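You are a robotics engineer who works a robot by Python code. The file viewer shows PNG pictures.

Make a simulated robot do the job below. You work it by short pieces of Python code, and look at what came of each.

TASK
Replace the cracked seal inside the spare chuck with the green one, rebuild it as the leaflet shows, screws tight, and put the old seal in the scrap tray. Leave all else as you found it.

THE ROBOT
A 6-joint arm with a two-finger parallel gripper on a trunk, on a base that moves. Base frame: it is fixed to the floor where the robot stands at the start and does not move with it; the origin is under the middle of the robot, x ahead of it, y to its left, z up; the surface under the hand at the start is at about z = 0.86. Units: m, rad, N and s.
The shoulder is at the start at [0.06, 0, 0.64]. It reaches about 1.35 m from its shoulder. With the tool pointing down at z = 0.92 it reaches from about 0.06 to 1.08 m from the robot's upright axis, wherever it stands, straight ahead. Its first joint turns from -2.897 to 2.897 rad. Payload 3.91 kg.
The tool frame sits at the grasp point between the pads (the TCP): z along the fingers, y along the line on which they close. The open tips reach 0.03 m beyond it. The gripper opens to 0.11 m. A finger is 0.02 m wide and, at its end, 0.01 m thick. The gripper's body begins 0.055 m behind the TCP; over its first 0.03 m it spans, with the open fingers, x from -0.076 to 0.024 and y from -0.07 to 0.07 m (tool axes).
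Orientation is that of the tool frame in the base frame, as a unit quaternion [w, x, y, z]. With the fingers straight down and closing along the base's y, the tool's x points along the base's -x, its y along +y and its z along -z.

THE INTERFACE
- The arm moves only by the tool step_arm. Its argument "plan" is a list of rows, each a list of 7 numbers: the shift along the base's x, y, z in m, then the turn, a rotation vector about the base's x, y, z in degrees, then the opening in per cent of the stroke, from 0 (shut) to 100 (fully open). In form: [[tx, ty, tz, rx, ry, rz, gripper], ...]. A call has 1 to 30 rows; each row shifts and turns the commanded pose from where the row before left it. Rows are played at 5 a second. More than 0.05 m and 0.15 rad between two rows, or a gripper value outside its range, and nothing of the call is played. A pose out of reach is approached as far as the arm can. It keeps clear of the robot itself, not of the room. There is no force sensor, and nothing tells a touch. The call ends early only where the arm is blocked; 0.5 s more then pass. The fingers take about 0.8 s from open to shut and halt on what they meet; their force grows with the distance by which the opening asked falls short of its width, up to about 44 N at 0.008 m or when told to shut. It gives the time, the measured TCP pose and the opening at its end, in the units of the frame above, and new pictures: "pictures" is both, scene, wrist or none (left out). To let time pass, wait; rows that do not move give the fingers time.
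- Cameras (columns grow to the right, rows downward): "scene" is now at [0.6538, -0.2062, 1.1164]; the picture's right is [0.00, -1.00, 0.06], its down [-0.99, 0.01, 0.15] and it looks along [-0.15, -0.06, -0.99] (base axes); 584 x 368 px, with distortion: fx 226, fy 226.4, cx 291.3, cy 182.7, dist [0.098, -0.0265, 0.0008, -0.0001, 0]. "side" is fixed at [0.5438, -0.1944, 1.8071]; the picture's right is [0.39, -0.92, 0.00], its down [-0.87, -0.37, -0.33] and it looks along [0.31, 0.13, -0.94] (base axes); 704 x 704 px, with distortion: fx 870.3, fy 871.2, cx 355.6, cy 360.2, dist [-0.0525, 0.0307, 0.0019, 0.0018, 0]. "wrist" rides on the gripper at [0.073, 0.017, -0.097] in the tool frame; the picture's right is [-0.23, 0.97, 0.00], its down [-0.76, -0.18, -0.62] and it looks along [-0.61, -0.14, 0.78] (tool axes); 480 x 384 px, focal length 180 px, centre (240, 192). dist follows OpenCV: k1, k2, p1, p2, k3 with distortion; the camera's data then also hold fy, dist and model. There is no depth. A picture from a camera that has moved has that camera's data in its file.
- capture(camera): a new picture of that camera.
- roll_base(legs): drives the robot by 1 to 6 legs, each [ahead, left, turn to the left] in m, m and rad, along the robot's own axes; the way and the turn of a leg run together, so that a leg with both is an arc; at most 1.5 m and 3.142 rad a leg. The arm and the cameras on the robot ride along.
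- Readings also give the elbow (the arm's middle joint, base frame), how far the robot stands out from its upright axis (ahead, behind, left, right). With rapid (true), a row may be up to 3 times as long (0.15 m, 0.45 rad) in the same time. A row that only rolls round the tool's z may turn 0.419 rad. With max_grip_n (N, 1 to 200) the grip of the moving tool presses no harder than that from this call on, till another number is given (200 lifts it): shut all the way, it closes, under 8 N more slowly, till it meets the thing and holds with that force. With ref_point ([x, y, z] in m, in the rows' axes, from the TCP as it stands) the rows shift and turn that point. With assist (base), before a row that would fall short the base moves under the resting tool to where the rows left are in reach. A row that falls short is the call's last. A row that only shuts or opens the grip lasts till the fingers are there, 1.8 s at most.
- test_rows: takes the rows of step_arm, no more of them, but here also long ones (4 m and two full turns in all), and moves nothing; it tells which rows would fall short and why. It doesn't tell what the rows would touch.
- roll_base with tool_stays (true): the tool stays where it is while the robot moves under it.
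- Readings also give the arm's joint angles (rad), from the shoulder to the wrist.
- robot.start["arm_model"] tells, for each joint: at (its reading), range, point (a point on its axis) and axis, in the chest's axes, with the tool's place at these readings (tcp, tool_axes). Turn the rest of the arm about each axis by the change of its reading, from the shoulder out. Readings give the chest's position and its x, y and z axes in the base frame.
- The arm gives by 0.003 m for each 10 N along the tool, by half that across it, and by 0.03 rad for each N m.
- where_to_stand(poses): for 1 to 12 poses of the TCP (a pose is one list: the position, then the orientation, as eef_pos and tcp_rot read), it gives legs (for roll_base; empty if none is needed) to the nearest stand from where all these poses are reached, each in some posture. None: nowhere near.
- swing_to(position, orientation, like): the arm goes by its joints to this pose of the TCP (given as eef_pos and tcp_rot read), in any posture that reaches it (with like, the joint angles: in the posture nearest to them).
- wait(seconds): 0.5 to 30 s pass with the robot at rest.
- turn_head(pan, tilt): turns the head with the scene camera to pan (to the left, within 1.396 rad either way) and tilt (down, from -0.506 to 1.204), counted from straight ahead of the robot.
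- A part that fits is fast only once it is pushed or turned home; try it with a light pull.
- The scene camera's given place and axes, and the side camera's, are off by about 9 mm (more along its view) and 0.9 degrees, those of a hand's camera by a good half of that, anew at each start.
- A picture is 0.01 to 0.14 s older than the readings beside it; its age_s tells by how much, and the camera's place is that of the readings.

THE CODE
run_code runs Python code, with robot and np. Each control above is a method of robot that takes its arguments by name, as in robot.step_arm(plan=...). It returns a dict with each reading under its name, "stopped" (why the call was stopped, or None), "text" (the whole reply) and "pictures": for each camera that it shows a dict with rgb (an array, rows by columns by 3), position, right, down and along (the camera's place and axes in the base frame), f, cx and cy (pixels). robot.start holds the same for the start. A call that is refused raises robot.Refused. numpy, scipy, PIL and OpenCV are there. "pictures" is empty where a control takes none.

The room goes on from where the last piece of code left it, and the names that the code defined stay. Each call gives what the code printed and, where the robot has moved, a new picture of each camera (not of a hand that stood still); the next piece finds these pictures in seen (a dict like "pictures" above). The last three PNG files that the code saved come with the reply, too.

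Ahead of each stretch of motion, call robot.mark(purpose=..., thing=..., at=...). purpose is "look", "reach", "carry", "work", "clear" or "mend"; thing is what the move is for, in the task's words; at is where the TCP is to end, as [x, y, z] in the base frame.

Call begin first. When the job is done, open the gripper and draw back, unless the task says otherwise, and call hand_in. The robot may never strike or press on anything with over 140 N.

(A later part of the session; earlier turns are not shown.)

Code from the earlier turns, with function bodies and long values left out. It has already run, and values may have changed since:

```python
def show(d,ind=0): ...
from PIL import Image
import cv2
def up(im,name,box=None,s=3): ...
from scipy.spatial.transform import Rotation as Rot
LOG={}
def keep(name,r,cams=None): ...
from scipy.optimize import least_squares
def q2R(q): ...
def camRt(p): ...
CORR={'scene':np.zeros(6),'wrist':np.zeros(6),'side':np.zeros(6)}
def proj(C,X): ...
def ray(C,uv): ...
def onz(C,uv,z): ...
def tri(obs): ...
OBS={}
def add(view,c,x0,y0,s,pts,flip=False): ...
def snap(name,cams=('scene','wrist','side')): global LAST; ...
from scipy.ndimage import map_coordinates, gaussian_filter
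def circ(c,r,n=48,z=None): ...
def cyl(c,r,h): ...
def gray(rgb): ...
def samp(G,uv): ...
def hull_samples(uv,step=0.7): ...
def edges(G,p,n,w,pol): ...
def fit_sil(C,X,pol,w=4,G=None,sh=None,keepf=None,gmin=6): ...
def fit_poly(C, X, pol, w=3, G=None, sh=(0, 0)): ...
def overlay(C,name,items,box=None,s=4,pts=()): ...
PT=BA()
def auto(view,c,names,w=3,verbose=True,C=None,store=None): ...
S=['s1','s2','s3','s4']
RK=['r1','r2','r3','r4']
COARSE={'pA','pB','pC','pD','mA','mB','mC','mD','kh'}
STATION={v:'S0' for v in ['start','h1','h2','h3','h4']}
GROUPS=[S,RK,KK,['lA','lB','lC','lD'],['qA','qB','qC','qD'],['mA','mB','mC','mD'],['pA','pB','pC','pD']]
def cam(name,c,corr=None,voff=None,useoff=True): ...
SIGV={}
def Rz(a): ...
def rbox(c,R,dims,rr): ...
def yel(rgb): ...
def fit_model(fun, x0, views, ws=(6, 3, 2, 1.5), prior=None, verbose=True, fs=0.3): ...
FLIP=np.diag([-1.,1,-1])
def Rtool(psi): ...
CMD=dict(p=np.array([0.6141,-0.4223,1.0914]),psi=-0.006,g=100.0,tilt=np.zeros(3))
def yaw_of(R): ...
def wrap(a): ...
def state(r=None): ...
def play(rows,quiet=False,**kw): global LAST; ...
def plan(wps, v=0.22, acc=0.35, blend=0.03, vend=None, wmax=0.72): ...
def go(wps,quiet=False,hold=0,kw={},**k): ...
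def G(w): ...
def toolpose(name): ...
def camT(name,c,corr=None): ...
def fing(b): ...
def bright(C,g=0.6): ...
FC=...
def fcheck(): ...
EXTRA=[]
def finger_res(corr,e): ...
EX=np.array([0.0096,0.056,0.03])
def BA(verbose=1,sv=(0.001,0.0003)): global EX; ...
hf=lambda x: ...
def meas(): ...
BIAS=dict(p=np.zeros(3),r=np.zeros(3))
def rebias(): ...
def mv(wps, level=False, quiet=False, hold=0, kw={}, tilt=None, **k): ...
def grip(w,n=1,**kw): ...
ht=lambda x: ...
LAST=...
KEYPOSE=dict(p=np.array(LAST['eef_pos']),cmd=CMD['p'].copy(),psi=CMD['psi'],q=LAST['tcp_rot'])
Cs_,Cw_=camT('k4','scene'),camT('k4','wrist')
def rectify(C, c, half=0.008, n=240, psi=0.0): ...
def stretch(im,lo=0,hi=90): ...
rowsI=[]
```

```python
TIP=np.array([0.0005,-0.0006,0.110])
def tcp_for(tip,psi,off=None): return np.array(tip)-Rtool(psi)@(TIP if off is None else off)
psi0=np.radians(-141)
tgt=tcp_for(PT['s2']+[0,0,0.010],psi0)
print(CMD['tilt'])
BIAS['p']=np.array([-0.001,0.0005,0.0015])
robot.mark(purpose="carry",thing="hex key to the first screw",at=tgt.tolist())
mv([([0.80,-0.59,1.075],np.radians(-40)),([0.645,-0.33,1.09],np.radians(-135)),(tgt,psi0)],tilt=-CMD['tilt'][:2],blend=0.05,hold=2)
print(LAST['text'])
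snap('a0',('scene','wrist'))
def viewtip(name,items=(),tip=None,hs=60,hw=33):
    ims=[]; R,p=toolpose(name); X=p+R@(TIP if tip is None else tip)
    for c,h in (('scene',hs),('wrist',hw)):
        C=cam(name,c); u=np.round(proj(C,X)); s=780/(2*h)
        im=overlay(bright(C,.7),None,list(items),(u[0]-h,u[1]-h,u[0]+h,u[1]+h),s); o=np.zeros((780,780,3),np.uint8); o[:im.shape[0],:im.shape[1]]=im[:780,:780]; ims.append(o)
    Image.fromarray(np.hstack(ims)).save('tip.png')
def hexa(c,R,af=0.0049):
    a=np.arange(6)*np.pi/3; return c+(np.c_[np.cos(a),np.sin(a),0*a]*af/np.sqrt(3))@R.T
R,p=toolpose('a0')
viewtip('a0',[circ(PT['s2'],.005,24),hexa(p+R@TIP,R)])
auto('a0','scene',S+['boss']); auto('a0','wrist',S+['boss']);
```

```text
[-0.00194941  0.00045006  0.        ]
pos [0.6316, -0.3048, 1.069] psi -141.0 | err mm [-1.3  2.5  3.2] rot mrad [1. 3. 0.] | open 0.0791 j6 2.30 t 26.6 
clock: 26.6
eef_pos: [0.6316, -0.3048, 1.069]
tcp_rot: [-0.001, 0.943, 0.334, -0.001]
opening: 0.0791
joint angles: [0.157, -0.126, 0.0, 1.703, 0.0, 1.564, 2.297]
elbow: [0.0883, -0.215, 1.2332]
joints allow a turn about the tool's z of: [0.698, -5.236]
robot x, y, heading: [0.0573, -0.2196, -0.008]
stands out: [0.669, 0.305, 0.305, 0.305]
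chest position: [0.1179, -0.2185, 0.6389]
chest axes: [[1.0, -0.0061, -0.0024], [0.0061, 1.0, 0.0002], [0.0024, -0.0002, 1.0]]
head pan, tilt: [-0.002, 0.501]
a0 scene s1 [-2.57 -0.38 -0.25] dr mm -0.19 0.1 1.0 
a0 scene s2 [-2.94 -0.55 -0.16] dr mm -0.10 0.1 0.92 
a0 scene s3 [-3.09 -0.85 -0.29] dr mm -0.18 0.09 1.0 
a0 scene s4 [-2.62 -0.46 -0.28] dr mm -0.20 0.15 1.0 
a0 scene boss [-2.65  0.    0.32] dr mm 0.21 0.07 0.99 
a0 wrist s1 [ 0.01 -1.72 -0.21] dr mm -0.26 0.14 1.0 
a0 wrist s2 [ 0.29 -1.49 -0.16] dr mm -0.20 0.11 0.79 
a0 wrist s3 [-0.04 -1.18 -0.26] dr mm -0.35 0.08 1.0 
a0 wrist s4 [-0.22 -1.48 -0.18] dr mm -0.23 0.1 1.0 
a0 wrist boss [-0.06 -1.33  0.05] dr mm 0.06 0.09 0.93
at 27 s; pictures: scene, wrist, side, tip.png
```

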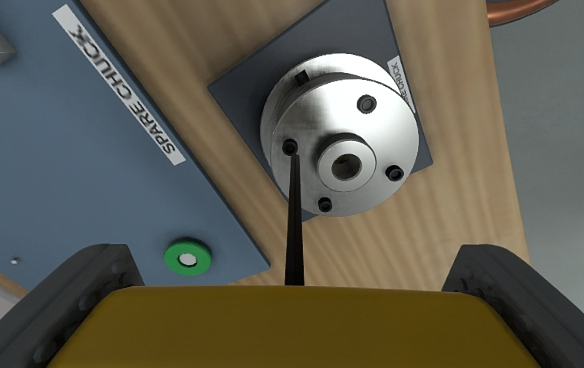

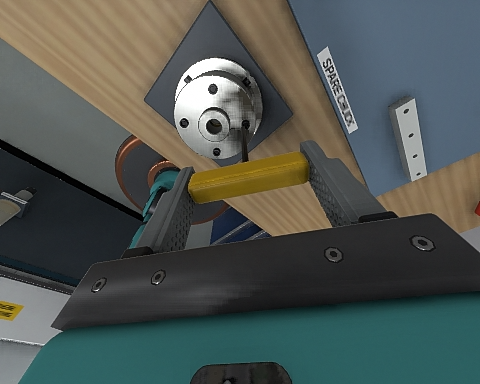

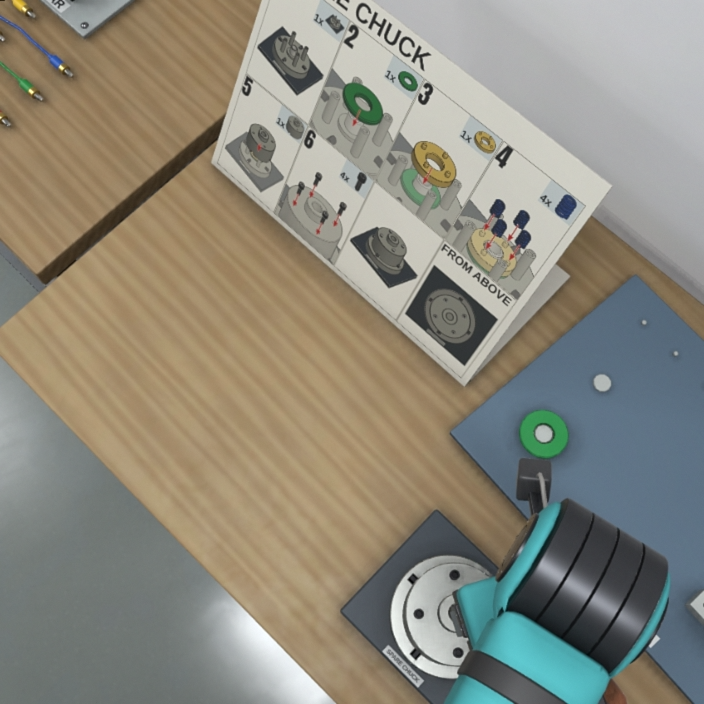

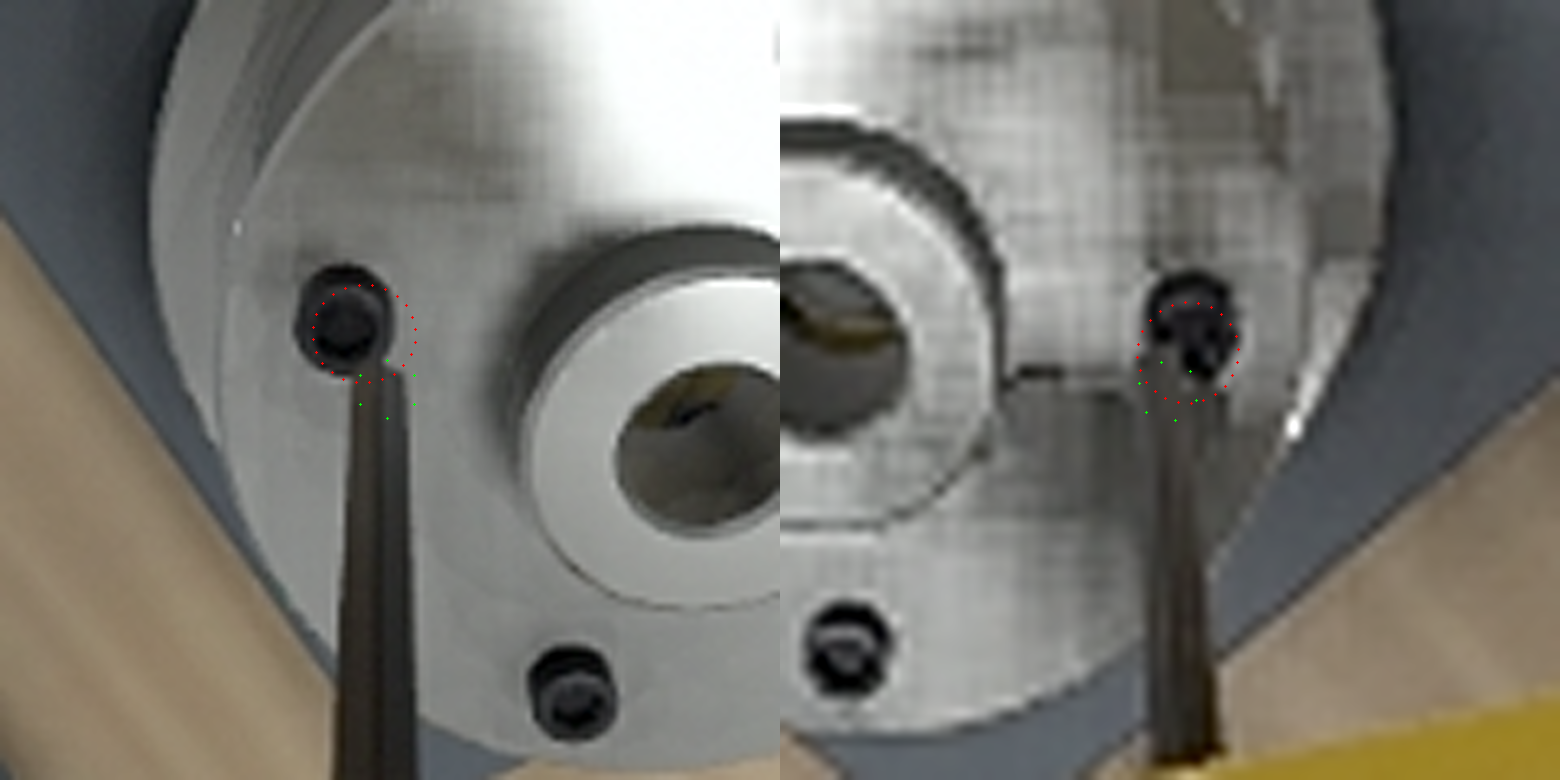

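```python
for n in ('b3','k0','k1','k2','k3','k4','a0'):
    R,p=toolpose(n); s=n
    for c in ('scene','wrist'):
        if c in LOG[n]['pics']:
            Rc,tc=camRt(LOG[n]['pics'][c]); s+=' %s %s %s'%(c,np.round(R.T@(tc-p)*1000,1),np.round(Rot.from_matrix(R.T@Rc).as_rotvec(),4))
    print(s,LOG[n]['head'])
LAST=robot.wait(seconds=0.5); print(LAST['text'])
snap('a1',('scene','wrist'))
n='a1'; R,p=toolpose(n); s=n
for c in ('scene','wrist'):
    Rc,tc=camRt(LOG[n]['pics'][c]); s+=' %s %s %s'%(c,np.round(R.T@(tc-p)*1000,1),np.round(Rot.from_matrix(R.T@Rc).as_rotvec(),4))
print(s)
Image.fromarray(np.vstack([bright(dict(rgb=LOG[n]['pics']['scene']['rgb'][220:320]))['rgb'] for n in ('k3','k4','a0','a1')])).resize((1460,1000),Image.BICUBIC).save('a.png')
```

```text
b3 scene [-57.3   0.  -28.2] [-0.3916  0.3928 -1.5347] [-0.002, 0.501]
k0 scene [-57.   -0.1 -28.2] [-0.3895  0.3926 -1.5352] wrist [ 72.9  17.3 -96.9] [-0.4817 -0.603   1.7223] [-0.002, 0.501]
k1 scene [-57.5   0.7 -28.6] [-0.3937  0.3949 -1.5342] wrist [ 72.3  17.9 -98.1] [-0.4761 -0.5991  1.7257] [-0.002, 0.501]
k2 scene [-57.6  -0.1 -27.1] [-0.3939  0.3945 -1.5349] wrist [ 72.9  17.2 -96.4] [-0.4775 -0.5989  1.7252] [-0.002, 0.501]
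k3 scene [-58.3   0.3 -28.8] [-0.3915  0.3937 -1.5326] wrist [ 72.3  19.3 -98. ] [-0.4767 -0.6042  1.7252] [-0.002, 0.501]
k4 scene [-57.4   0.5 -27.8] [-0.3924  0.393  -1.5329] wrist [ 71.6  18.  -97.3] [-0.4788 -0.6031  1.7251] [-0.002, 0.501]
a0 scene [-57.6  -0.9 -28. ] [-0.3919  0.3935 -1.5349] wrist [ 73.4  17.1 -97.5] [-0.4785 -0.6005  1.7235] [-0.002, 0.501]
clock: 27.1
eef_pos: [0.6325, -0.3043, 1.0701]
tcp_rot: [-0.001, 0.943, 0.334, -0.001]
opening: 0.0791
joint angles: [0.159, -0.124, 0.0, 1.703, 0.0, 1.562, 2.295]
elbow: [0.0856, -0.213, 1.2367]
robot x, y, heading: [0.0573, -0.2196, -0.008]
stands out: [0.67, 0.305, 0.305, 0.305]
chest position: [0.1179, -0.2185, 0.6389]
chest axes: [[1.0, -0.0061, -0.0024], [0.0061, 1.0, 0.0002], [0.0024, -0.0003, 1.0]]
head pan, tilt: [-0.002, 0.501]
a1 scene [-58.8  -0.2 -26.7] [-0.3919  0.3935 -1.5349] wrist [ 71.8  17.6 -95.5] [-0.4783 -0.6028  1.7231]
at 27 s; pictures: scene, wrist, side, a.png
```

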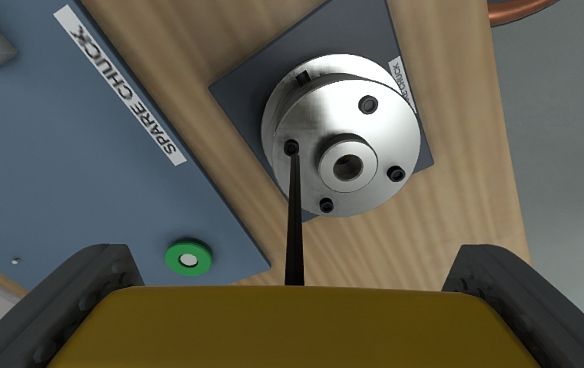

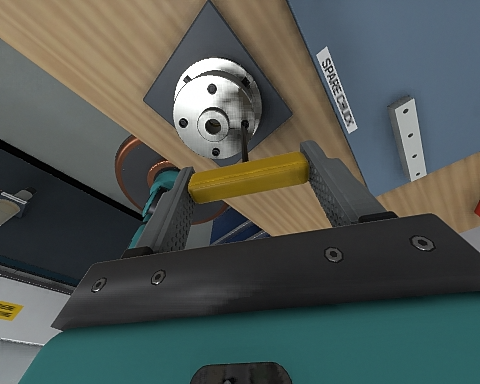

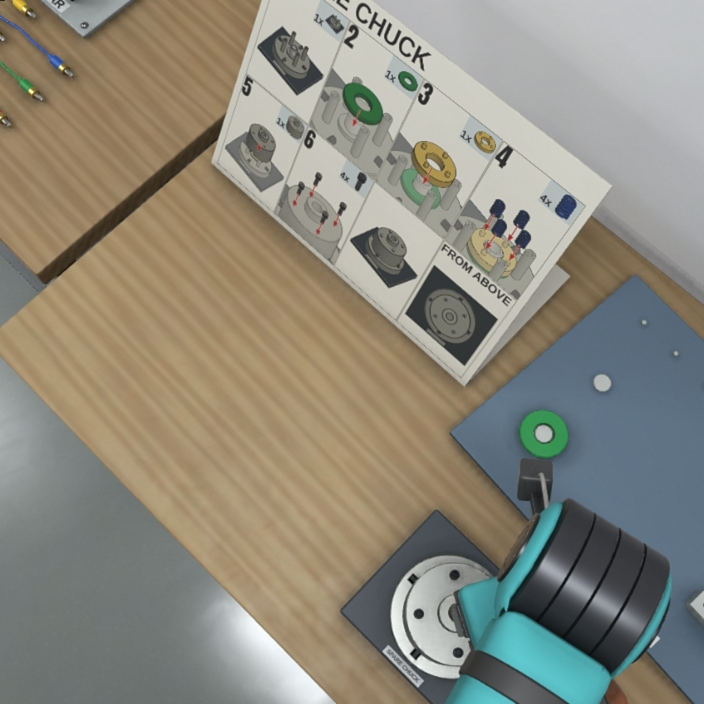

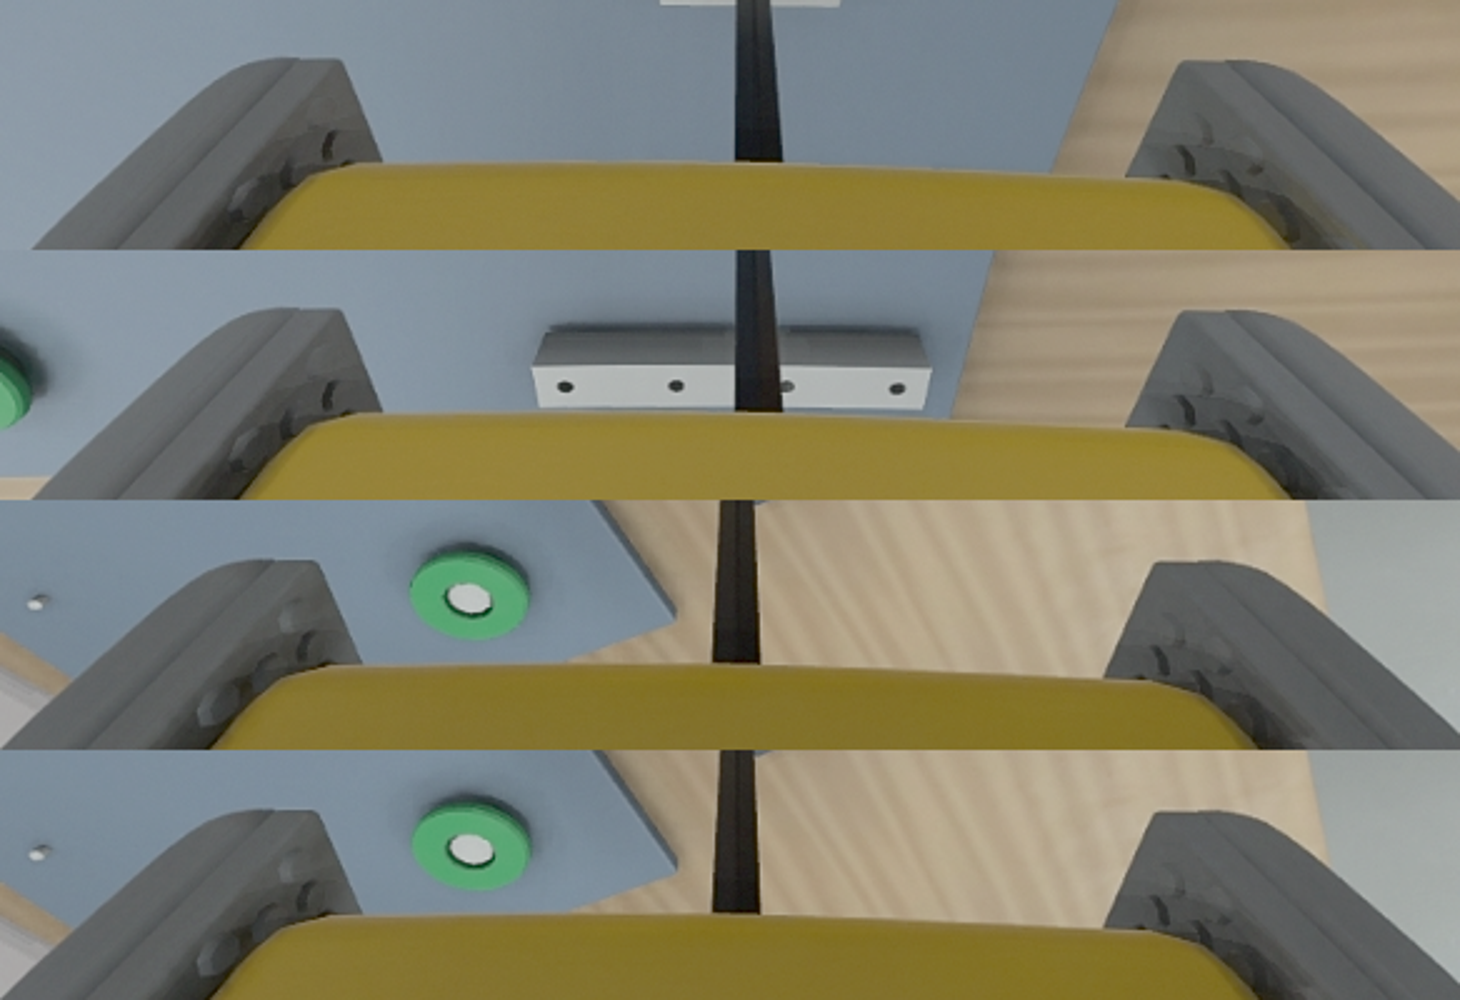

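```python
def camline(n):
    R,p=toolpose(n); s=n+' '+str(p)
    for c in ('scene','wrist'):
        C=cam(n,c,useoff=False); Rc,tc=camRt(LOG[n]['pics'][c]); f=fit_sil(C,cyl(PT['s3'],.0049,.006),1,4)
        s+=' %s %s px %s'%(c,np.round(tc,4),np.round(proj(C,PT['s3'])+f[0][:2],2))
    print(s)
camline('a0'); camline('a1')
snap('a2',('scene','wrist')); camline('a2')
for i in range(3):
    LAST=robot.wait(seconds=0.5); snap('a2',('scene','wrist')); camline('a2'); print(LAST['joint angles'],LAST['clock'])
```

```text
a0 [ 0.6316 -0.3048  1.069 ] scene [ 0.5864 -0.3404  1.0971] px [367.99 105.28] wrist [ 0.6997 -0.272   1.1664] px [216.52 153.08]
a1 [ 0.6325 -0.3043  1.0701] scene [ 0.5868 -0.3412  1.0969] px [369.52 105.91] wrist [ 0.6996 -0.2729  1.1655] px [215.69 153.09]
a2 [ 0.6325 -0.3043  1.0701] scene [ 0.5868 -0.3412  1.0969] px [369.52 105.91] wrist [ 0.6996 -0.2729  1.1655] px [215.69 153.09]
a2 [ 0.6325 -0.3043  1.0701] scene [ 0.5868 -0.3412  1.0969] px [369.52 105.83] wrist [ 0.6996 -0.2729  1.1655] px [215.71 153.1 ]
[0.159, -0.124, 0.0, 1.703, 0.0, 1.562, 2.295] 27.6
a2 [ 0.6325 -0.3043  1.0702] scene [ 0.5868 -0.3412  1.0969] px [369.5  105.87] wrist [ 0.6996 -0.2729  1.1655] px [215.71 153.1 ]
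[0.159, -0.124, 0.0, 1.703, 0.0, 1.562, 2.295] 28.1
a2 [ 0.6325 -0.3043  1.0702] scene [ 0.5868 -0.3412  1.0969] px [369.51 105.84] wrist [ 0.6996 -0.2729  1.1655] px [215.71 153.1 ]
[0.159, -0.124, 0.0, 1.703, 0.0, 1.562, 2.295] 28.6
at 29 s; pictures: scene, wrist, side
```

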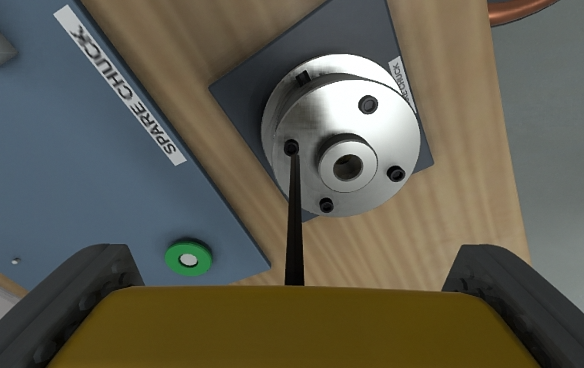

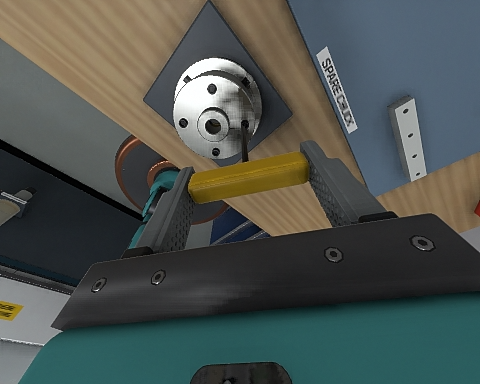

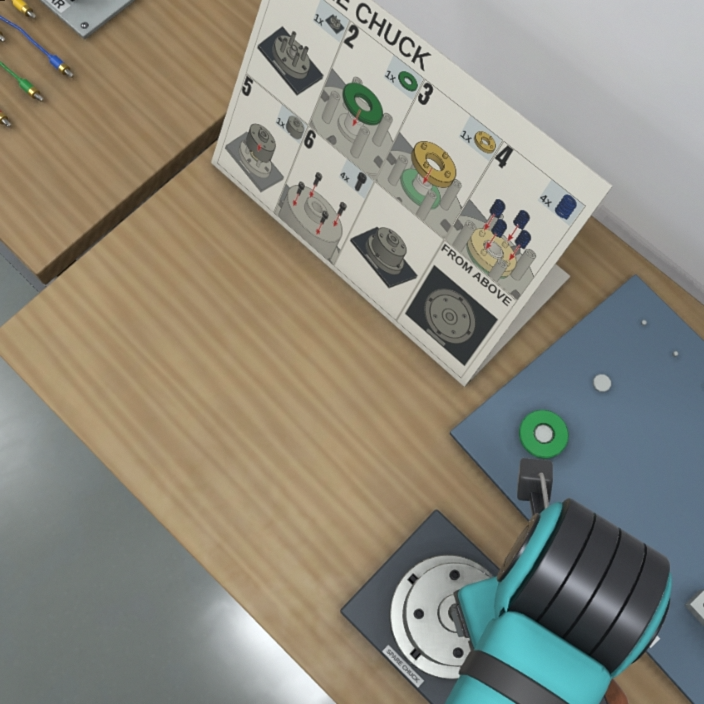

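```python
def rv2R(v): return Rot.from_rotvec(v).as_matrix()
def R2rv(R): return Rot.from_matrix(R).as_rotvec()
views=[n for n in LOG if n not in('a2',)]
WNt=[];WNR=[]
for n in views:
    if 'wrist' in LOG[n]['pics']:
        R,p=toolpose(n); Rc,tc=camRt(LOG[n]['pics']['wrist']); WNt.append(R.T@(tc-p)); WNR.append(R.T@Rc)
WN=(Rot.from_matrix(WNR).mean().as_matrix(),np.mean(WNt,0)); print(WN[1],np.std(WNt,0))
R0c=np.array([[0,-1,0],[-1,0,0],[0,0,-1.]]).T
def SNf(k,pan,tilt):
    Rp=rv2R([pan,0,0]); Rt=rv2R([0,tilt,0])
    return FLIP@Rp@Rt@R0c, FLIP@(np.array([k[0],0,k[1]])+Rp@(np.array([0,0,k[2]])+Rt@np.array([k[3],0,k[4]])))
def f(k):
    res=[]
    for n in views:
        R,p=toolpose(n); Rc,tc=camRt(LOG[n]['pics']['scene']); res.append(SNf(k,*LOG[n]['head'])[1]-R.T@(tc-p))
    return np.concatenate(res)
s=least_squares(f,[0.1,0.13,0,0,-0.1]); HK=s.x; print(HK,np.round(s.fun.reshape(-1,3).std(0)*1000,2))
def SN(pan,tilt): return SNf(HK,pan,tilt)
def prior_pose(n):
    L=LOG[n]
    if 'prior' in L: return L['prior']
    R,p=toolpose(n); Rs=[R]; N={'wrist':WN,'scene':SN(*L['head'])}
    for c in N:
        if c in L['pics']: Rs.append(camRt(L['pics'][c])[0]@N[c][0].T)
    R=Rot.from_matrix(Rs).mean().as_matrix(); ps={'eef':p}
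    for c in N:
        if c in L['pics']: ps[c]=camRt(L['pics'][c])[1]-R@N[c][1]
    L['ps']=ps; L['prior']=(R,np.mean(list(ps.values()),0)); return L['prior']
VOFF={}; HOFF={}; HG={v:'k0' for v in ('b3','k1','k2','k3','k4')}; HG.update(b1='h4',a1='a0')
def pose(n,voff=None):
    R,p=prior_pose(n); voff=VOFF if voff is None else voff
    for key in (n,STATION.get(n)):
        if key in voff: R=rv2R(voff[key][:3])@R; p=p+voff[key][3:]
    return R,p
def intr(n,c):
    p=LOG[n]['pics'][c]; return dict(fx=p['f'],fy=p.get('fy',p['f']),cx=p['cx'],cy=p['cy'],d=np.array(p.get('dist',[0]*5),float),rgb=p['rgb'])
def camT(n,c,corr=None,hoff=None):
    k=(CORR if corr is None else corr)[c]; hoff=HOFF if hoff is None else hoff
    if c=='scene':
        h=hoff.get(HG.get(n,n),(0,0)); R,t=SN(LOG[n]['head'][0]+h[0],LOG[n]['head'][1]+h[1])
    else: R,t=WN
    return dict(R=R@rv2R(k[:3]),t=t+R@k[3:6],**intr(n,c))
def cam(n,c,corr=None,voff=None,hoff=None):
    if c=='side':
        k=(CORR if corr is None else corr)[c]; R,t=camRt(LOG[n]['pics'][c]); return dict(R=R@rv2R(k[:3]),t=t+R@k[3:6],**intr(n,c))
    C=camT(n,c,corr,hoff); R,p=pose(n,voff); C['R']=R@C['R']; C['t']=p+R@C['t']; return C
def sigma(k): return 0.9 if k in COARSE else (0.6 if k=='boss' else 0.35 if k[0] in 'lqk' else 0.18)
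def BA(verbose=1,sv=(0.0012,0.0006),show=()):
    global EX
    names=[k for k in OBS if len(OBS[k])>=2]
    for k in names:
        if k not in PT: PT[k]=tri([(cam(v,c),uv) for (v,c),uv in OBS[k].items()])[0]
    cs=['scene','wrist','side']; byv={}
    for i,k in enumerate(names):
        for vc,uv in OBS[k].items(): byv.setdefault(vc,[]).append((i,uv,sigma(k)))
    byv={vc:(np.array([a[0] for a in L]),np.array([a[1] for a in L]),np.array([a[2] for a in L])) for vc,L in byv.items()}
    vs=sorted({v for v,c in byv if c!='side'})+['S0']; nv=len(vs); hs=sorted({HG.get(v,v) for v,c in byv if c=='scene'}); nh=len(hs)
    sig=np.array([SIGV.get(v,[0.003]*3+[0.002]*3 if v=='S0' else [sv[0]]*3+[sv[1]]*3) for v in vs])
    Gr=[[names.index(k) for k in g if k in names] for g in GROUPS]
    i1=18+6*nv; i2=i1+2*nh
    def f(x):
        corr={c:x[6*i:6*i+6] for i,c in enumerate(cs)}; V=x[18:i1].reshape(-1,6); Hh=x[i1:i2].reshape(-1,2); X=x[i2:-3].reshape(-1,3); e_=x[-3:]
        vo=dict(zip(vs,V)); ho=dict(zip(hs,Hh)); res=[]
        for vc,(I,U,sg) in byv.items():
            e=((proj(cam(*vc,corr,vo,ho),X[I])-U)/sg[:,None]).ravel(); res.append(e/(1+(e/2.5)**2)**.25)
        res.append(x[:18]/np.array(([.012]*3+[.009]*3)+([.007]*3+[.005]*3)+([.012]*3+[.008]*3)))
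        res.append((V/sig).ravel()); res.append((Hh/[0.008,0.003]).ravel())
        for c in ('scene','wrist'):
            res.append((proj(camT('k0',c,corr,ho),np.array([[k[0]*e_[0],k[1]*e_[1],e_[2]] for k in FC]))-np.array([FC[k][c] for k in FC])).ravel()/(0.8 if c=='scene' else 0.5))
        res.append([(e_[2]-0.0299)/0.0004])
        for g in Gr:
            if len(g)>1: res.append((X[g,2]-X[g,2].mean())/0.00015)
        for fn in EXTRA: res.append(fn(corr,vo,ho))
        return np.concatenate(res)
    x0=np.concatenate([CORR[c] for c in cs]+[VOFF.get(v,np.zeros(6)) for v in vs]+[HOFF.get(v,np.zeros(2)) for v in hs]+[PT[k] for k in names]+[EX])
    s=least_squares(f,x0,x_scale=1e-3,max_nfev=7); EX=s.x[-3:]
    for i,c in enumerate(cs): CORR[c]=s.x[6*i:6*i+6]
    VOFF.update(dict(zip(vs,s.x[18:i1].reshape(-1,6)))); HOFF.update(dict(zip(hs,s.x[i1:i2].reshape(-1,2))))
    PT.update(dict(zip(names,s.x[i2:-3].reshape(-1,3))))
    sd=np.sqrt(np.diag(np.linalg.inv(s.jac.T@s.jac)))
    if verbose:
        for i,c in enumerate(cs): print(c,np.round(CORR[c]*1000,1),'+-',np.round(sd[6*i:6*i+6]*1000,1))
        for v in vs:
            if verbose>1 or v in show: print(v,np.round(VOFF[v]*1000,1),np.round(HOFF.get(HG.get(v,v),np.zeros(2))*1000,1),{c:round(float(np.sqrt(np.mean(((proj(cam(v,c),np.array([PT[names[i]] for i in byv[(v,c)][0]]))-byv[(v,c)][1])/byv[(v,c)][2][:,None])**2))),1) for c in cs if (v,c) in byv})
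        print('; '.join('%s %s'%(k,np.round(PT[k],4)) for k in names if k[0] not in 'lqmp'),'fingers',np.round(EX*1000,2))
for k in OBS:
    for c in ('scene','wrist'): OBS[k].pop(('a0',c),None)
HOFF['a0']=np.array([-0.015,0])
auto('a1','scene',['s1','s3','s4','boss','gp','lab','slab'],w=5); auto('a1','wrist',['s1','s3','s4','boss','lab']+RK,w=4)
import time; t0=time.time(); BA(2); print(time.time()-t0)
```

```text
[ 0.07238181  0.01762155 -0.09727038] [0.00068415 0.00065222 0.00085482]
[ 8.41168680e-02  1.30996061e-01  5.18716555e-05  2.62306916e-02
 -1.02853718e-01] [0.45 0.39 0.77]
a1 scene s1 [ 3.18  1.09 -0.2 ] dr mm -0.15 0.1 1.0 
a1 scene s3 [ 4.31  0.47 -0.13] dr mm -0.09 0.11 1.0 
a1 scene s4 [ 4.39  1.42 -0.13] dr mm -0.10 0.12 1.0 
a1 scene boss [3.88 1.56 0.38] dr mm 0.25 0.1 1.0 
a1 scene gp [ 3.43 -0.38 -0.2 ] dr mm -0.28 0.1 1.0 
a1 scene lab [[4.2, -0.1], None, None, [3.7, -0.1]]
a1 scene slab [None, [5.0, -0.5], [6.2, -0.2], None]
a1 wrist s1 [-0.1  -1.24 -0.34] dr mm -0.41 0.13 0.96 
a1 wrist s3 [-0.38 -0.78 -0.22] dr mm -0.29 0.11 0.95 
a1 wrist s4 [-0.45 -1.1  -0.21] dr mm -0.27 0.12 1.0 
a1 wrist boss [-0.42 -0.89  0.02] dr mm 0.02 0.09 0.93 
a1 wrist lab [[0.2, -1.0], [0.3, -0.2], [-0.1, -0.4], [0.3, -0.9]]
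a1 wrist r1 [ 0.33 -0.37 -0.05] dr mm -0.09 0.09 1.0 
a1 wrist r2 [ 0.39 -0.48 -0.03] dr mm -0.06 0.06 1.0 
a1 wrist r3 [ 0.22 -0.1  -0.05] dr mm -0.12 0.12 1.0 
a1 wrist r4 [-0.13  0.01 -0.07] dr mm -0.18 0.05 1.0 
scene [-0.7 -7.   0.5 -2.4 -0.4 16.7] +- [1.7 1.4 1.5 0.3 0.3 0.4]
wrist [ 0.7 -2.6  8.  -5.7 -0.8  6.6] +- [1.3 1.2 1.2 0.3 0.4 0.5]
side [-11.1   4.6  -7.8  -1.7  -0.5  -4. ] +- [1.9 2.  1.6 1.9 1.8 1.7]
a1 [-0.4 -0.5  0.6 -0.9 -0.3 -0.6] [-6.7  0.7] {'scene': 1.8, 'wrist': 0.5}
b1 [-0.1 -0.  -0.5  0.2  0.4 -0. ] [ 2.1 -0.9] {'scene': 0.5}
b2 [0.8 0.5 0.  0.3 0.2 0.7] [2.2 0.7] {'scene': 0.2, 'wrist': 0.5}
b3 [ 0.  -0.2  0.   0.4 -0.   0.1] [ 1.5 -0.1] {'scene': 0.3}
h1 [-0.  -0.1 -0.   0.1  0.1  0.2] [ 0.8 -0.2] {'scene': 0.4}
h2 [-0.  0. -0. -0. -0. -0.] [-2.3  0.1] {'scene': 0.1}
h3 [-0.1  0.   0.1  0.   0.2 -0. ] [0.3 0. ] {'scene': 0.4}
h4 [-0.   0.  -0.1  0.2 -0.1  0. ] [ 2.1 -0.9] {'scene': 0.5}
k0 [-1.  -0.1 -0.  -0.1 -0.4 -0.3] [ 1.5 -0.1] {'scene': 0.3, 'wrist': 0.4}
start [ 0.2  0.1 -0.  -0.2 -0.1 -0.1] [ 2.6 -0.2] {'scene': 0.4, 'wrist': 0.4, 'side': 0.4}
S0 [ 0.2  0.3 -0.3  0.5  0.8  1.3] [0. 0.] {}
s1 [ 0.6504 -0.258   0.9472]; s2 [ 0.632  -0.3056  0.9472]; s3 [ 0.5844 -0.2873  0.9472]; s4 [ 0.6027 -0.2396  0.9473]; boss [ 0.6174 -0.2726  0.9548]; r2 [ 0.7112 -0.5538  0.8875]; r3 [ 0.6911 -0.594   0.8875]; r4 [ 0.6709 -0.6344  0.8874]; gp [ 0.8388 -0.2983  0.8801]; bp [ 0.9236 -0.3407  0.873 ]; k1 [ 1.0132 -0.3629  0.8735]; k2 [ 0.9909 -0.4078  0.8735]; k3 [ 0.9687 -0.4524  0.8735]; k4 [ 0.9462 -0.4974  0.8735]; r1 [ 0.7312 -0.5134  0.8874]; kh [ 0.8302 -0.6403  0.9094] fingers [ 9.57 56.14 29.71]
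5.068943738937378
at 29 s; pictures: none, as the robot has not moved
```

```python
def shaft_row(rgb,v,u0,w=14):
    g=gray(rgb)[v-1:v+2].mean(0); seg=g[u0-w:u0+w+1]; d=np.diff(gaussian_filter(seg,0.6)); 
    def pk(d,i): return i+1+0.5*(d[i-1]-d[i+1])/(d[i-1]-2*d[i]+d[i+1])
    return u0-w+pk(d,int(np.argmin(d[1:-1]))+1), u0-w+pk(d,int(np.argmax(d[1:-1]))+1)
for v in (160,165,180,195,230,240,275,281):
    a=shaft_row(LOG['k4']['pics']['scene']['rgb'],v,301); b=shaft_row(LOG['a1']['pics']['scene']['rgb'],v,295)
    print(v,np.round(a,1),np.round(b,1),round(np.mean(b)-np.mean(a),2))
A=[]
for n in ('k4','a1'):
    im=bright(dict(rgb=LOG[n]['pics']['wrist']['rgb']))['rgb']; A.append(cv2.resize(im[115:235,150:360],None,fx=6,fy=6,interpolation=cv2.INTER_CUBIC))
Image.fromarray(np.vstack(A)).save('a.png')
C=cam('a1','scene')
for k in OBS:
    if ('a1','scene') in OBS[k]: print(k,np.round(OBS[k][('a1','scene')],1),np.round(OBS[k][('a1','scene')]-proj(C,PT[k]),2))
```

```text
160 [294.8 303.8] [290.9 299.8] -3.97
165 [294.8 304. ] [290.7 300. ] -4.07
180 [294.7 305. ] [290.  300.3] -4.74
195 [294.6 306.2] [289.1 300.8] -5.45
230 [294.2 309. ] [287.5 302. ] -6.82
240 [294.1 309.9] [287.  302.6] -7.2
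275 [294.  312.7] [285.1 304. ] -8.8
281 [293.9 313. ] [284.8 304.2] -8.96
s1 [327.  207.7] [0.4  0.03]
s3 [369.5 105.9] [ 0.16 -0.1 ]
s4 [397.7 175.9] [0.41 0.11]
boss [348.2 168.5] [0.47 0.39]
gp [188.8 259.7] [0.78 0.03]
lA [175.2 166. ] [ 0.99 -0.09]
lD [187.  160.6] [ 0.68 -0.14]
qB [388.2  62.3] [ 0.55 -0.15]
qC [400.9  55.1] [1.18 0.06]
at 29 s; pictures: a.png
```

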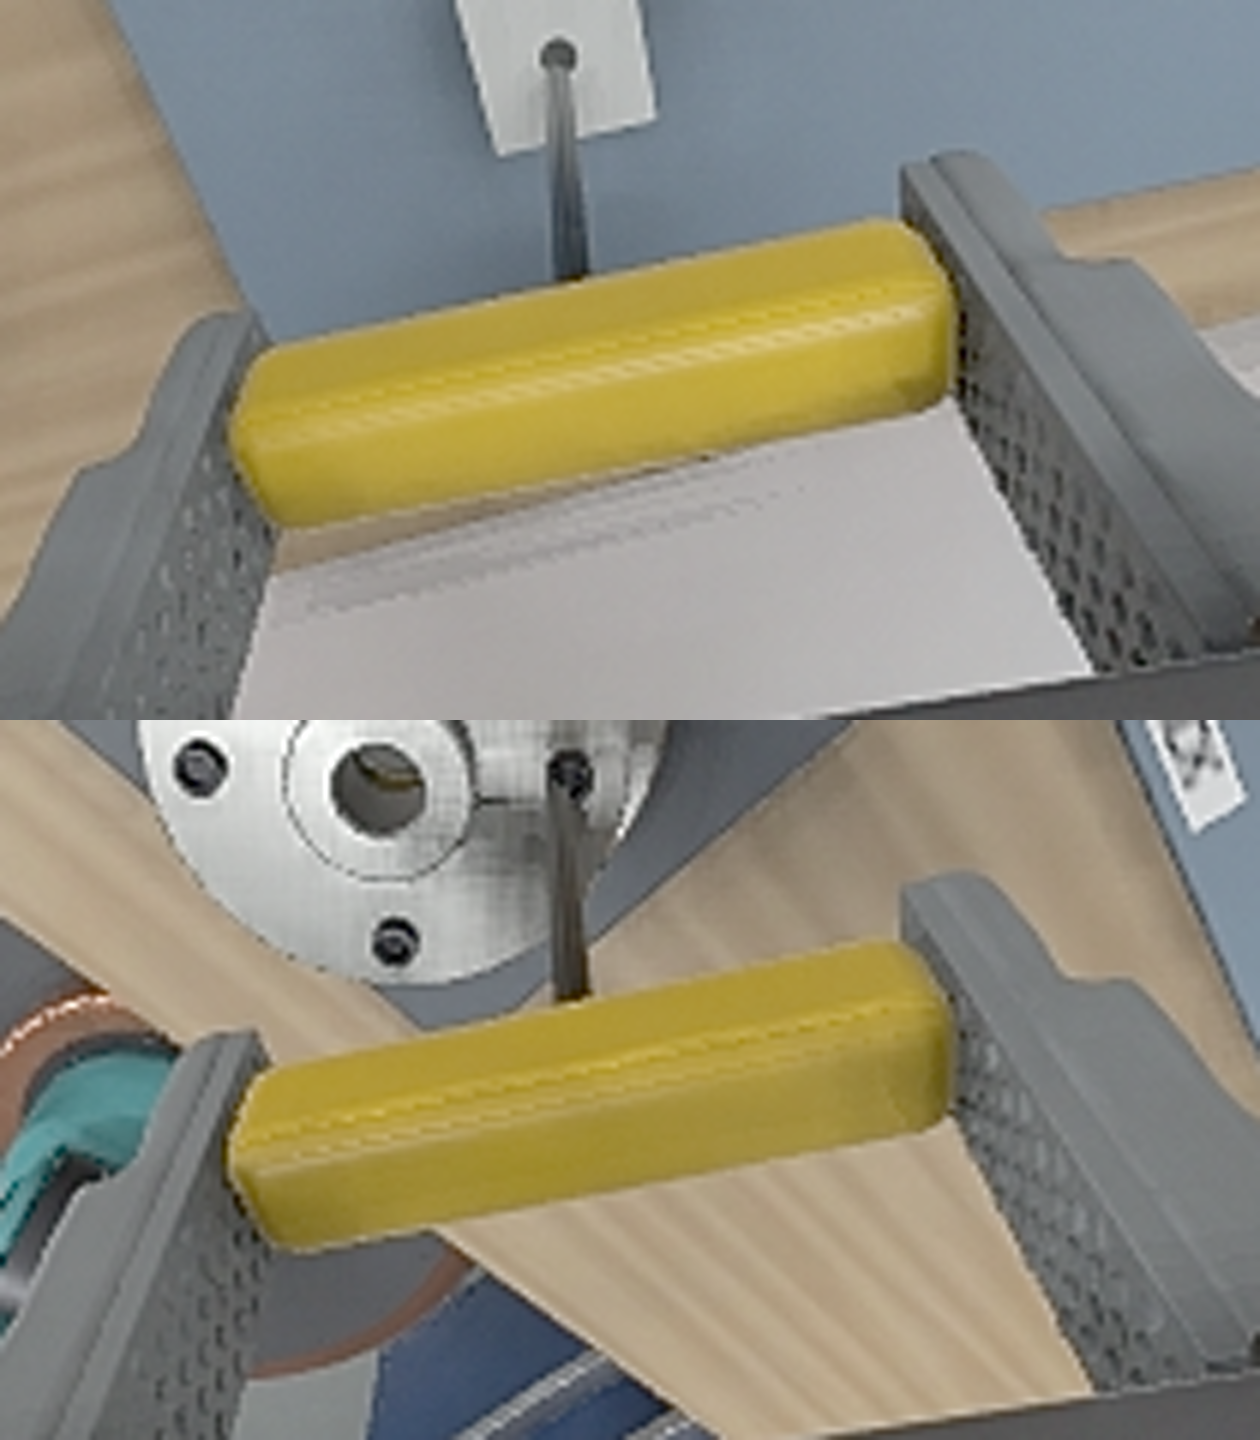

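```python
HS=np.array([0.0015,0.0015,0.0004,0.002,0.0004])
HOFF={k:np.zeros(5) for k in HOFF}; HOFF['a0'][3]=-0.00225
def camT(n,c,corr=None,hoff=None):
    k=(CORR if corr is None else corr)[c]; hoff=HOFF if hoff is None else hoff
    if c=='scene':
        h=hoff.get(HG.get(n,n),np.zeros(5)); R,t=SN(LOG[n]['head'][0]+h[0],LOG[n]['head'][1]+h[1]); t=t+h[2:]
    else: R,t=WN
    return dict(R=R@rv2R(k[:3]),t=t+R@k[3:6],**intr(n,c))
def BA(verbose=1,sv=(0.0012,0.0006),show=()):
    global EX
    names=[k for k in OBS if len(OBS[k])>=2]
    for k in names:
        if k not in PT: PT[k]=tri([(cam(v,c),uv) for (v,c),uv in OBS[k].items()])[0]
    cs=['scene','wrist','side']; byv={}
    for i,k in enumerate(names):
        for vc,uv in OBS[k].items(): byv.setdefault(vc,[]).append((i,uv,sigma(k)))
    byv={vc:(np.array([a[0] for a in L]),np.array([a[1] for a in L]),np.array([a[2] for a in L])) for vc,L in byv.items()}
    vs=sorted({v for v,c in byv if c!='side'})+['S0']; nv=len(vs); hs=sorted({HG.get(v,v) for v,c in byv if c=='scene'}); nh=len(hs)
    sig=np.array([SIGV.get(v,[0.003]*3+[0.002]*3 if v=='S0' else [sv[0]]*3+[sv[1]]*3) for v in vs])
    Gr=[[names.index(k) for k in g if k in names] for g in GROUPS]
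    i1=18+6*nv; i2=i1+5*nh
    def f(x):
        corr={c:x[6*i:6*i+6] for i,c in enumerate(cs)}; V=x[18:i1].reshape(-1,6); Hh=x[i1:i2].reshape(-1,5); X=x[i2:-3].reshape(-1,3); e_=x[-3:]
        vo=dict(zip(vs,V)); ho=dict(zip(hs,Hh)); res=[]
        for vc,(I,U,sg) in byv.items():
            e=((proj(cam(*vc,corr,vo,ho),X[I])-U)/sg[:,None]).ravel(); res.append(e/(1+(e/2.5)**2)**.25)
        res.append(x[:18]/np.array(([.012]*3+[.009]*3)+([.007]*3+[.005]*3)+([.012]*3+[.008]*3)))
        res.append((V/sig).ravel()); res.append((Hh/HS).ravel())
        for c in ('scene','wrist'):
            res.append((proj(camT('k0',c,corr,ho),np.array([[k[0]*e_[0],k[1]*e_[1],e_[2]] for k in FC]))-np.array([FC[k][c] for k in FC])).ravel()/(0.8 if c=='scene' else 0.5))
        res.append([(e_[2]-0.0299)/0.0004])
        for g in Gr:
            if len(g)>1: res.append((X[g,2]-X[g,2].mean())/0.00015)
        for fn in EXTRA: res.append(fn(corr,vo,ho))
        return np.concatenate(res)
    x0=np.concatenate([CORR[c] for c in cs]+[VOFF.get(v,np.zeros(6)) for v in vs]+[HOFF.get(v,np.zeros(5)) for v in hs]+[PT[k] for k in names]+[EX])
    s=least_squares(f,x0,x_scale=1e-3,max_nfev=7); EX=s.x[-3:]
    for i,c in enumerate(cs): CORR[c]=s.x[6*i:6*i+6]
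    VOFF.update(dict(zip(vs,s.x[18:i1].reshape(-1,6)))); HOFF.update(dict(zip(hs,s.x[i1:i2].reshape(-1,5))))
    PT.update(dict(zip(names,s.x[i2:-3].reshape(-1,3))))
    sd=np.sqrt(np.diag(np.linalg.inv(s.jac.T@s.jac)))
    if verbose:
        for i,c in enumerate(cs): print(c,np.round(CORR[c]*1000,1),'+-',np.round(sd[6*i:6*i+6]*1000,1))
        for v in vs:
            if verbose>1 or v in show: print(v,np.round(VOFF[v]*1000,1),np.round(HOFF.get(HG.get(v,v),np.zeros(5))*1000,1),{c:round(float(np.sqrt(np.mean(((proj(cam(v,c),np.array([PT[names[i]] for i in byv[(v,c)][0]]))-byv[(v,c)][1])/byv[(v,c)][2][:,None])**2))),1) for c in cs if (v,c) in byv})
        print('; '.join('%s %s'%(k,np.round(PT[k],4)) for k in names if k[0] not in 'lqmp'),'fingers',np.round(EX*1000,2))
BA(2)
```

```text
scene [ 0.5 -6.9 -0.2 -2.4 -0.4 16.9] +- [1.4 1.  1.2 0.7 0.3 0.4]
wrist [-0.4 -2.2  6.8 -5.8 -1.   6.7] +- [1.4 1.1 1.2 0.3 0.4 0.5]
side [-10.9   5.9  -9.2  -3.2   0.1  -3.6] +- [1.8 2.  1.6 1.9 1.8 1.7]
a1 [-0.2  0.  -0.  -0.5 -0.4 -0.4] [ 0.2  0.1  0.  -1.9  0.2] {'scene': 0.6, 'wrist': 0.4}
b1 [-0.   0.  -0.2  0.1  0.2 -0.1] [ 0.  -0.4 -0.1  0.8  0. ] {'scene': 0.5}
b2 [ 0.6  0.3 -0.1  0.1  0.3  0.6] [ 0.2  0.5  0.1  0.8 -0. ] {'scene': 0.2, 'wrist': 0.5}
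b3 [ 0.2 -0.1  0.2  0.3  0.  -0.1] [-0.1 -0.1  0.1  0.4 -0.2] {'scene': 0.3}
h1 [ 0.1 -0.  -0.   0.1  0.1  0.2] [ 0.2 -0.  -0.   0.6 -0.1] {'scene': 0.4}
h2 [-0.   0.1 -0.  -0.1 -0.  -0. ] [-0.1  0.1  0.  -0.5  0. ] {'scene': 0.1}
h3 [-0.3 -0.1 -0.1  0.   0.1 -0. ] [-0.4 -0.  -0.   0.8  0. ] {'scene': 0.4}
h4 [ 0.  -0.1  0.   0.2 -0.2  0. ] [ 0.  -0.4 -0.1  0.8  0. ] {'scene': 0.4}
k0 [-0.5 -0.3  0.1  0.1 -0.3 -0.1] [-0.1 -0.1  0.1  0.4 -0.2] {'scene': 0.3, 'wrist': 0.4}
start [ 0.3  0.1 -0.  -0.2  0.2 -0.1] [ 0.3 -0.3  0.   0.6  0.2] {'scene': 0.4, 'wrist': 0.4, 'side': 0.4}
S0 [-0.   0.1 -0.5  0.1  0.7  0.9] [0. 0. 0. 0. 0.] {}
s1 [ 0.6502 -0.2579  0.9467]; s2 [ 0.6319 -0.3056  0.9467]; s3 [ 0.5843 -0.2873  0.9467]; s4 [ 0.6025 -0.2396  0.9467]; boss [ 0.6172 -0.2725  0.9543]; r2 [ 0.7113 -0.5538  0.8874]; r3 [ 0.6913 -0.594   0.8874]; r4 [ 0.6711 -0.6344  0.8874]; gp [ 0.8387 -0.2982  0.8802]; bp [ 0.9235 -0.3406  0.8728]; k1 [ 1.0132 -0.3626  0.8735]; k2 [ 0.991  -0.4075  0.8735]; k3 [ 0.9688 -0.4522  0.8735]; k4 [ 0.9464 -0.4972  0.8735]; r1 [ 0.7314 -0.5134  0.8874]; kh [ 0.8306 -0.6404  0.9094] fingers [ 9.56 56.08 29.76]
at 29 s; pictures: none, as the robot has not moved
```

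```python
HLAST=np.zeros(5)
def locate(n,feats,w=5,verbose=False,extra=None,sv=(0.0015,0.0008)):
    global HLAST
    HOFF[n]=HLAST*[0,0,0,1,0]; VOFF[n]=np.zeros(6); HG.pop(n,None)
    fd=feats if isinstance(feats,dict) else {'scene':feats,'wrist':feats}
    for ww in (w,2.5):
        st={}
        for c in fd: auto(n,c,fd[c],w=ww,verbose=verbose and ww<3,store=st)
        D={c:[(k,st[k][(n,c)]) for k in st if (n,c) in st[k]] for c in fd}
        D={c:(np.array([PT[k] for k,u in L]),np.array([u for k,u in L]),np.array([sigma(k) for k,u in L]),[k for k,u in L]) for c,L in D.items() if L}
        def f(x):
            res=[x[:6]/np.array([sv[0]]*3+[sv[1]]*3),(x[6:]-[0,0,0,-.0007,0])/(HS*[.5,.5,.7,1,.7])]
            for c,(X,U,sg,_) in D.items():
                e=((proj(cam(n,c,None,{n:x[:6]},{n:x[6:]}),X)-U)/sg[:,None]).ravel(); res.append(e/(1+(e/2)**2)**.35)
            if extra: res.append(extra(n,{n:x[6:]}))
            return np.concatenate(res)
        s=least_squares(f,np.r_[VOFF[n],HOFF[n]],x_scale=1e-3); VOFF[n]=s.x[:6]; HOFF[n]=s.x[6:]
    HLAST=HOFF[n].copy(); LOG[n]['st']=st
    info={c:(len(D[c][0]),round(float(np.median(np.linalg.norm(proj(cam(n,c),D[c][0])-D[c][1],axis=1))),2)) for c in D}
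    R,p=pose(n); rv=R2rv(R@Rtool(CMD['psi']).T)
    print(n,'tcp',np.round(p,4),'vs cmd',np.round((p-CMD['p'])*1000,1),'rot',np.round(rv*1000,1),'voff',np.round(VOFF[n][3:]*1000,1),'head y %.1f'%(HOFF[n][3]*1000),info)
    return R,p
def commit(n):
    for k,d in LOG[n]['st'].items(): OBS.setdefault(k,{}).update(d)
def shaft_y(n,rows=(200,215,230,245,260,275),hoff=None):
    # shaft centre in the tool frame (x=0 plane) as the head camera sees it
    C=camT(n,'scene',None,hoff); out=[]
    if 'shaft' not in LOG[n]: LOG[n]['shaft']=[(np.mean(e),v+.5,e[1]-e[0]) for v in rows for e in [shaft_row(C['rgb'],v,299,20)]]
    for u,v,wd in LOG[n]['shaft']:
        d=ray(C,np.array([u,v])); X=C['t']+d*(-C['t'][0]/d[0]); wm=wd*((X-C['t'])@C['R'][:,2])/C['fx']
        if abs(wm-.0049)<.0006: out.append(X)
    return np.array(out)
print(np.round(shaft_y('a1')*1000,2)); print(np.round(shaft_y('k4')*1000,2))
for n,pts in (('k4',[(299.3,153.3),(295.0,155.7),(303.3,155.5)]),):
    for z in (.109,.110,.111): print(z,[np.round(onz(camT(n,'scene'),np.array(u),z)*1000,2).tolist() for u in pts])
R,p=pose('a1'); print('tip',p+R@TIP,'s2',PT['s2'],R.T@(PT['s2']-p))
toolpose=pose
viewtip('a1',[circ(PT['s2'],.005,24),hexa(p+R@TIP,R)],hs=30,hw=16)
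```

```text
[[ 0.   -0.77 63.39]
 [ 0.   -0.6  53.5 ]
 [ 0.   -0.54 45.37]
 [ 0.   -0.52 38.58]
 [ 0.   -0.39 32.84]
 [ 0.   -0.31 27.93]]
[[ 0.   -0.8  63.  ]
 [ 0.   -0.66 53.11]
 [ 0.   -0.52 44.99]
 [ 0.   -0.43 38.21]
 [-0.   -0.36 32.48]]
0.109 [[-2.23, -1.47, 109.0], [-0.76, 1.0, 109.0], [-0.87, -3.8, 109.0]]
0.11 [[-1.84, -1.5, 110.0], [-0.36, 0.99, 110.0], [-0.47, -3.85, 110.0]]
0.111 [[-1.45, -1.53, 111.0], [0.04, 0.98, 111.0], [-0.07, -3.9, 111.0]]
tip [ 0.63127082 -0.30415681  0.95863693] s2 [ 0.63188193 -0.30555213  0.94670465] [1.14504642e-04 8.97129186e-04 1.21929368e-01]
at 29 s; pictures: tip.png
```

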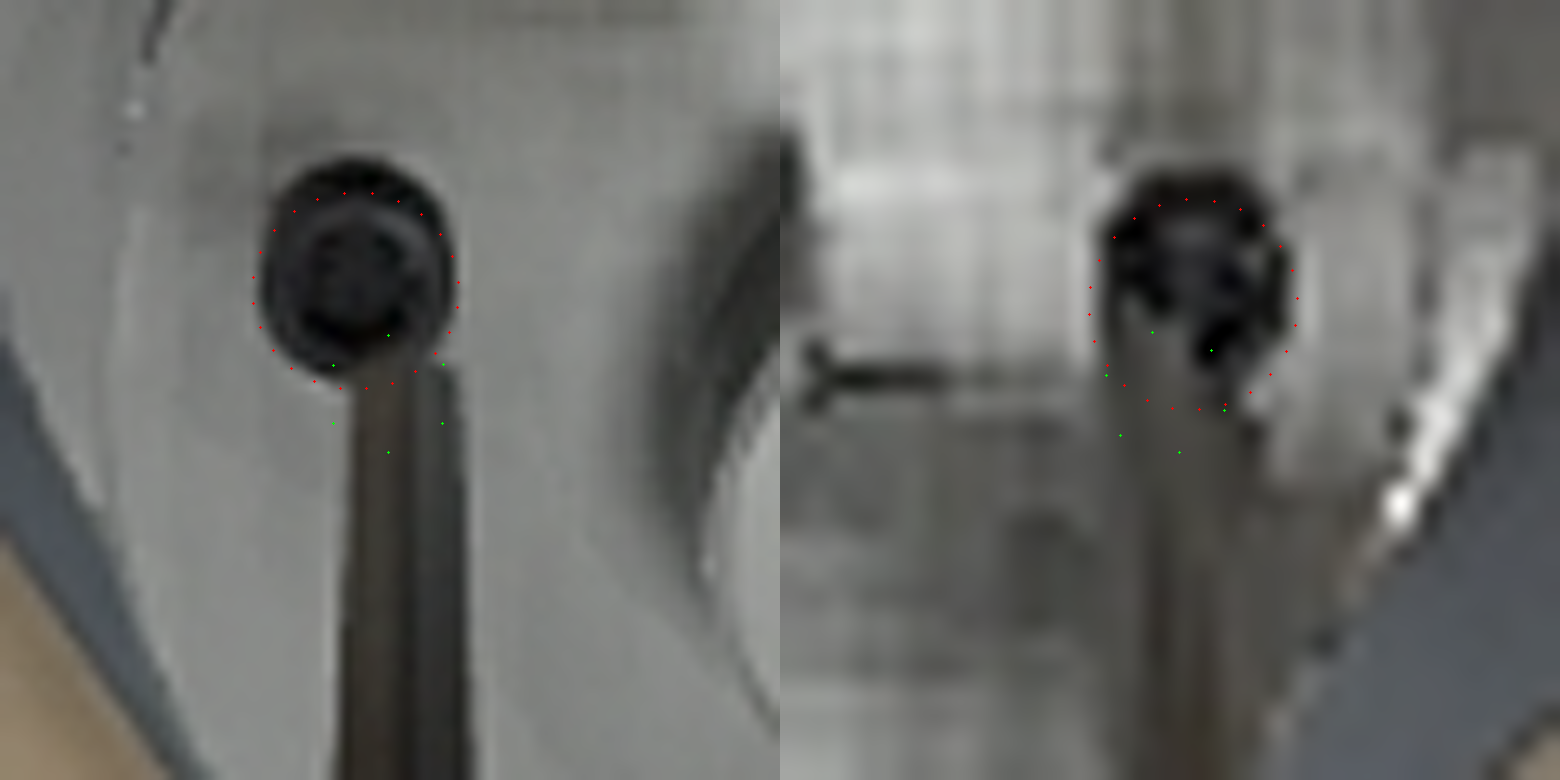

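```python
def hexprism(x,z0=0.03,z1=None):
    # x: tip x,y,z ; x,y at z=0.01 ; 
    tip=np.array(x[:3]); top=np.array([x[3],x[4],0.01]); a=top+(tip-top)*(z0-0.01)/(tip[2]-0.01)
    return np.vstack([hexa(tip,np.eye(3),x[5]),hexa(a,np.eye(3),x[5])])
vsT=[]
for n in ('k4',):
    for c,vm in (('scene',243),('wrist',157)):
        C=camT(n,c); vsT.append((C,gray(C['rgb']),1,(lambda p,nn,j,vm=vm:p[:,1]<vm)))
xk=fit_model(lambda x:[hexprism(x)],[0.0005,-0.001,0.11,0,0,0.0049],vsT,ws=(2,1.5,1.5),prior=lambda x:np.array([(x[3])/0.003,(x[2]-0.1103)/0.004]))
C=camT('k4','wrist')
for v in (130,133,136,142,150,155,158):
    e=shaft_row(C['rgb'],v,244,7); d=ray(C,np.array([np.mean(e),v+.5])); print(v,np.round(e,2),np.round((C['t']+d*((0.0005-C['t'][0])/d[0]))*1000,2))
a=overlay(bright(camT('k4','scene')),None,[hexprism(xk)],(280,135,320,175),18); b=overlay(bright(camT('k4','wrist')),None,[hexprism(xk)],(233,117,253,137),36)
Image.fromarray(np.hstack([a,b])).save('a.png')
```

```text
fit [ 0.0006 -0.0017  0.1103  0.0039  0.0002  0.0046] med res 0.13 n 216 [129, 85]
130 [241.28 245.23] [  0.5   -1.33 106.19]
133 [241.12 245.89] [ 0.5  -1.22 97.19]
136 [241.08 245.95] [ 0.5  -1.36 88.95]
142 [241.97 246.31] [ 0.5  -1.03 73.71]
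150 [241.99 247.39] [ 0.5  -0.91 56.33]
155 [242.08 247.96] [ 0.5  -0.86 46.79]
158 [242.15 248.08] [ 0.5  -0.91 41.52]
at 29 s; pictures: a.png
```

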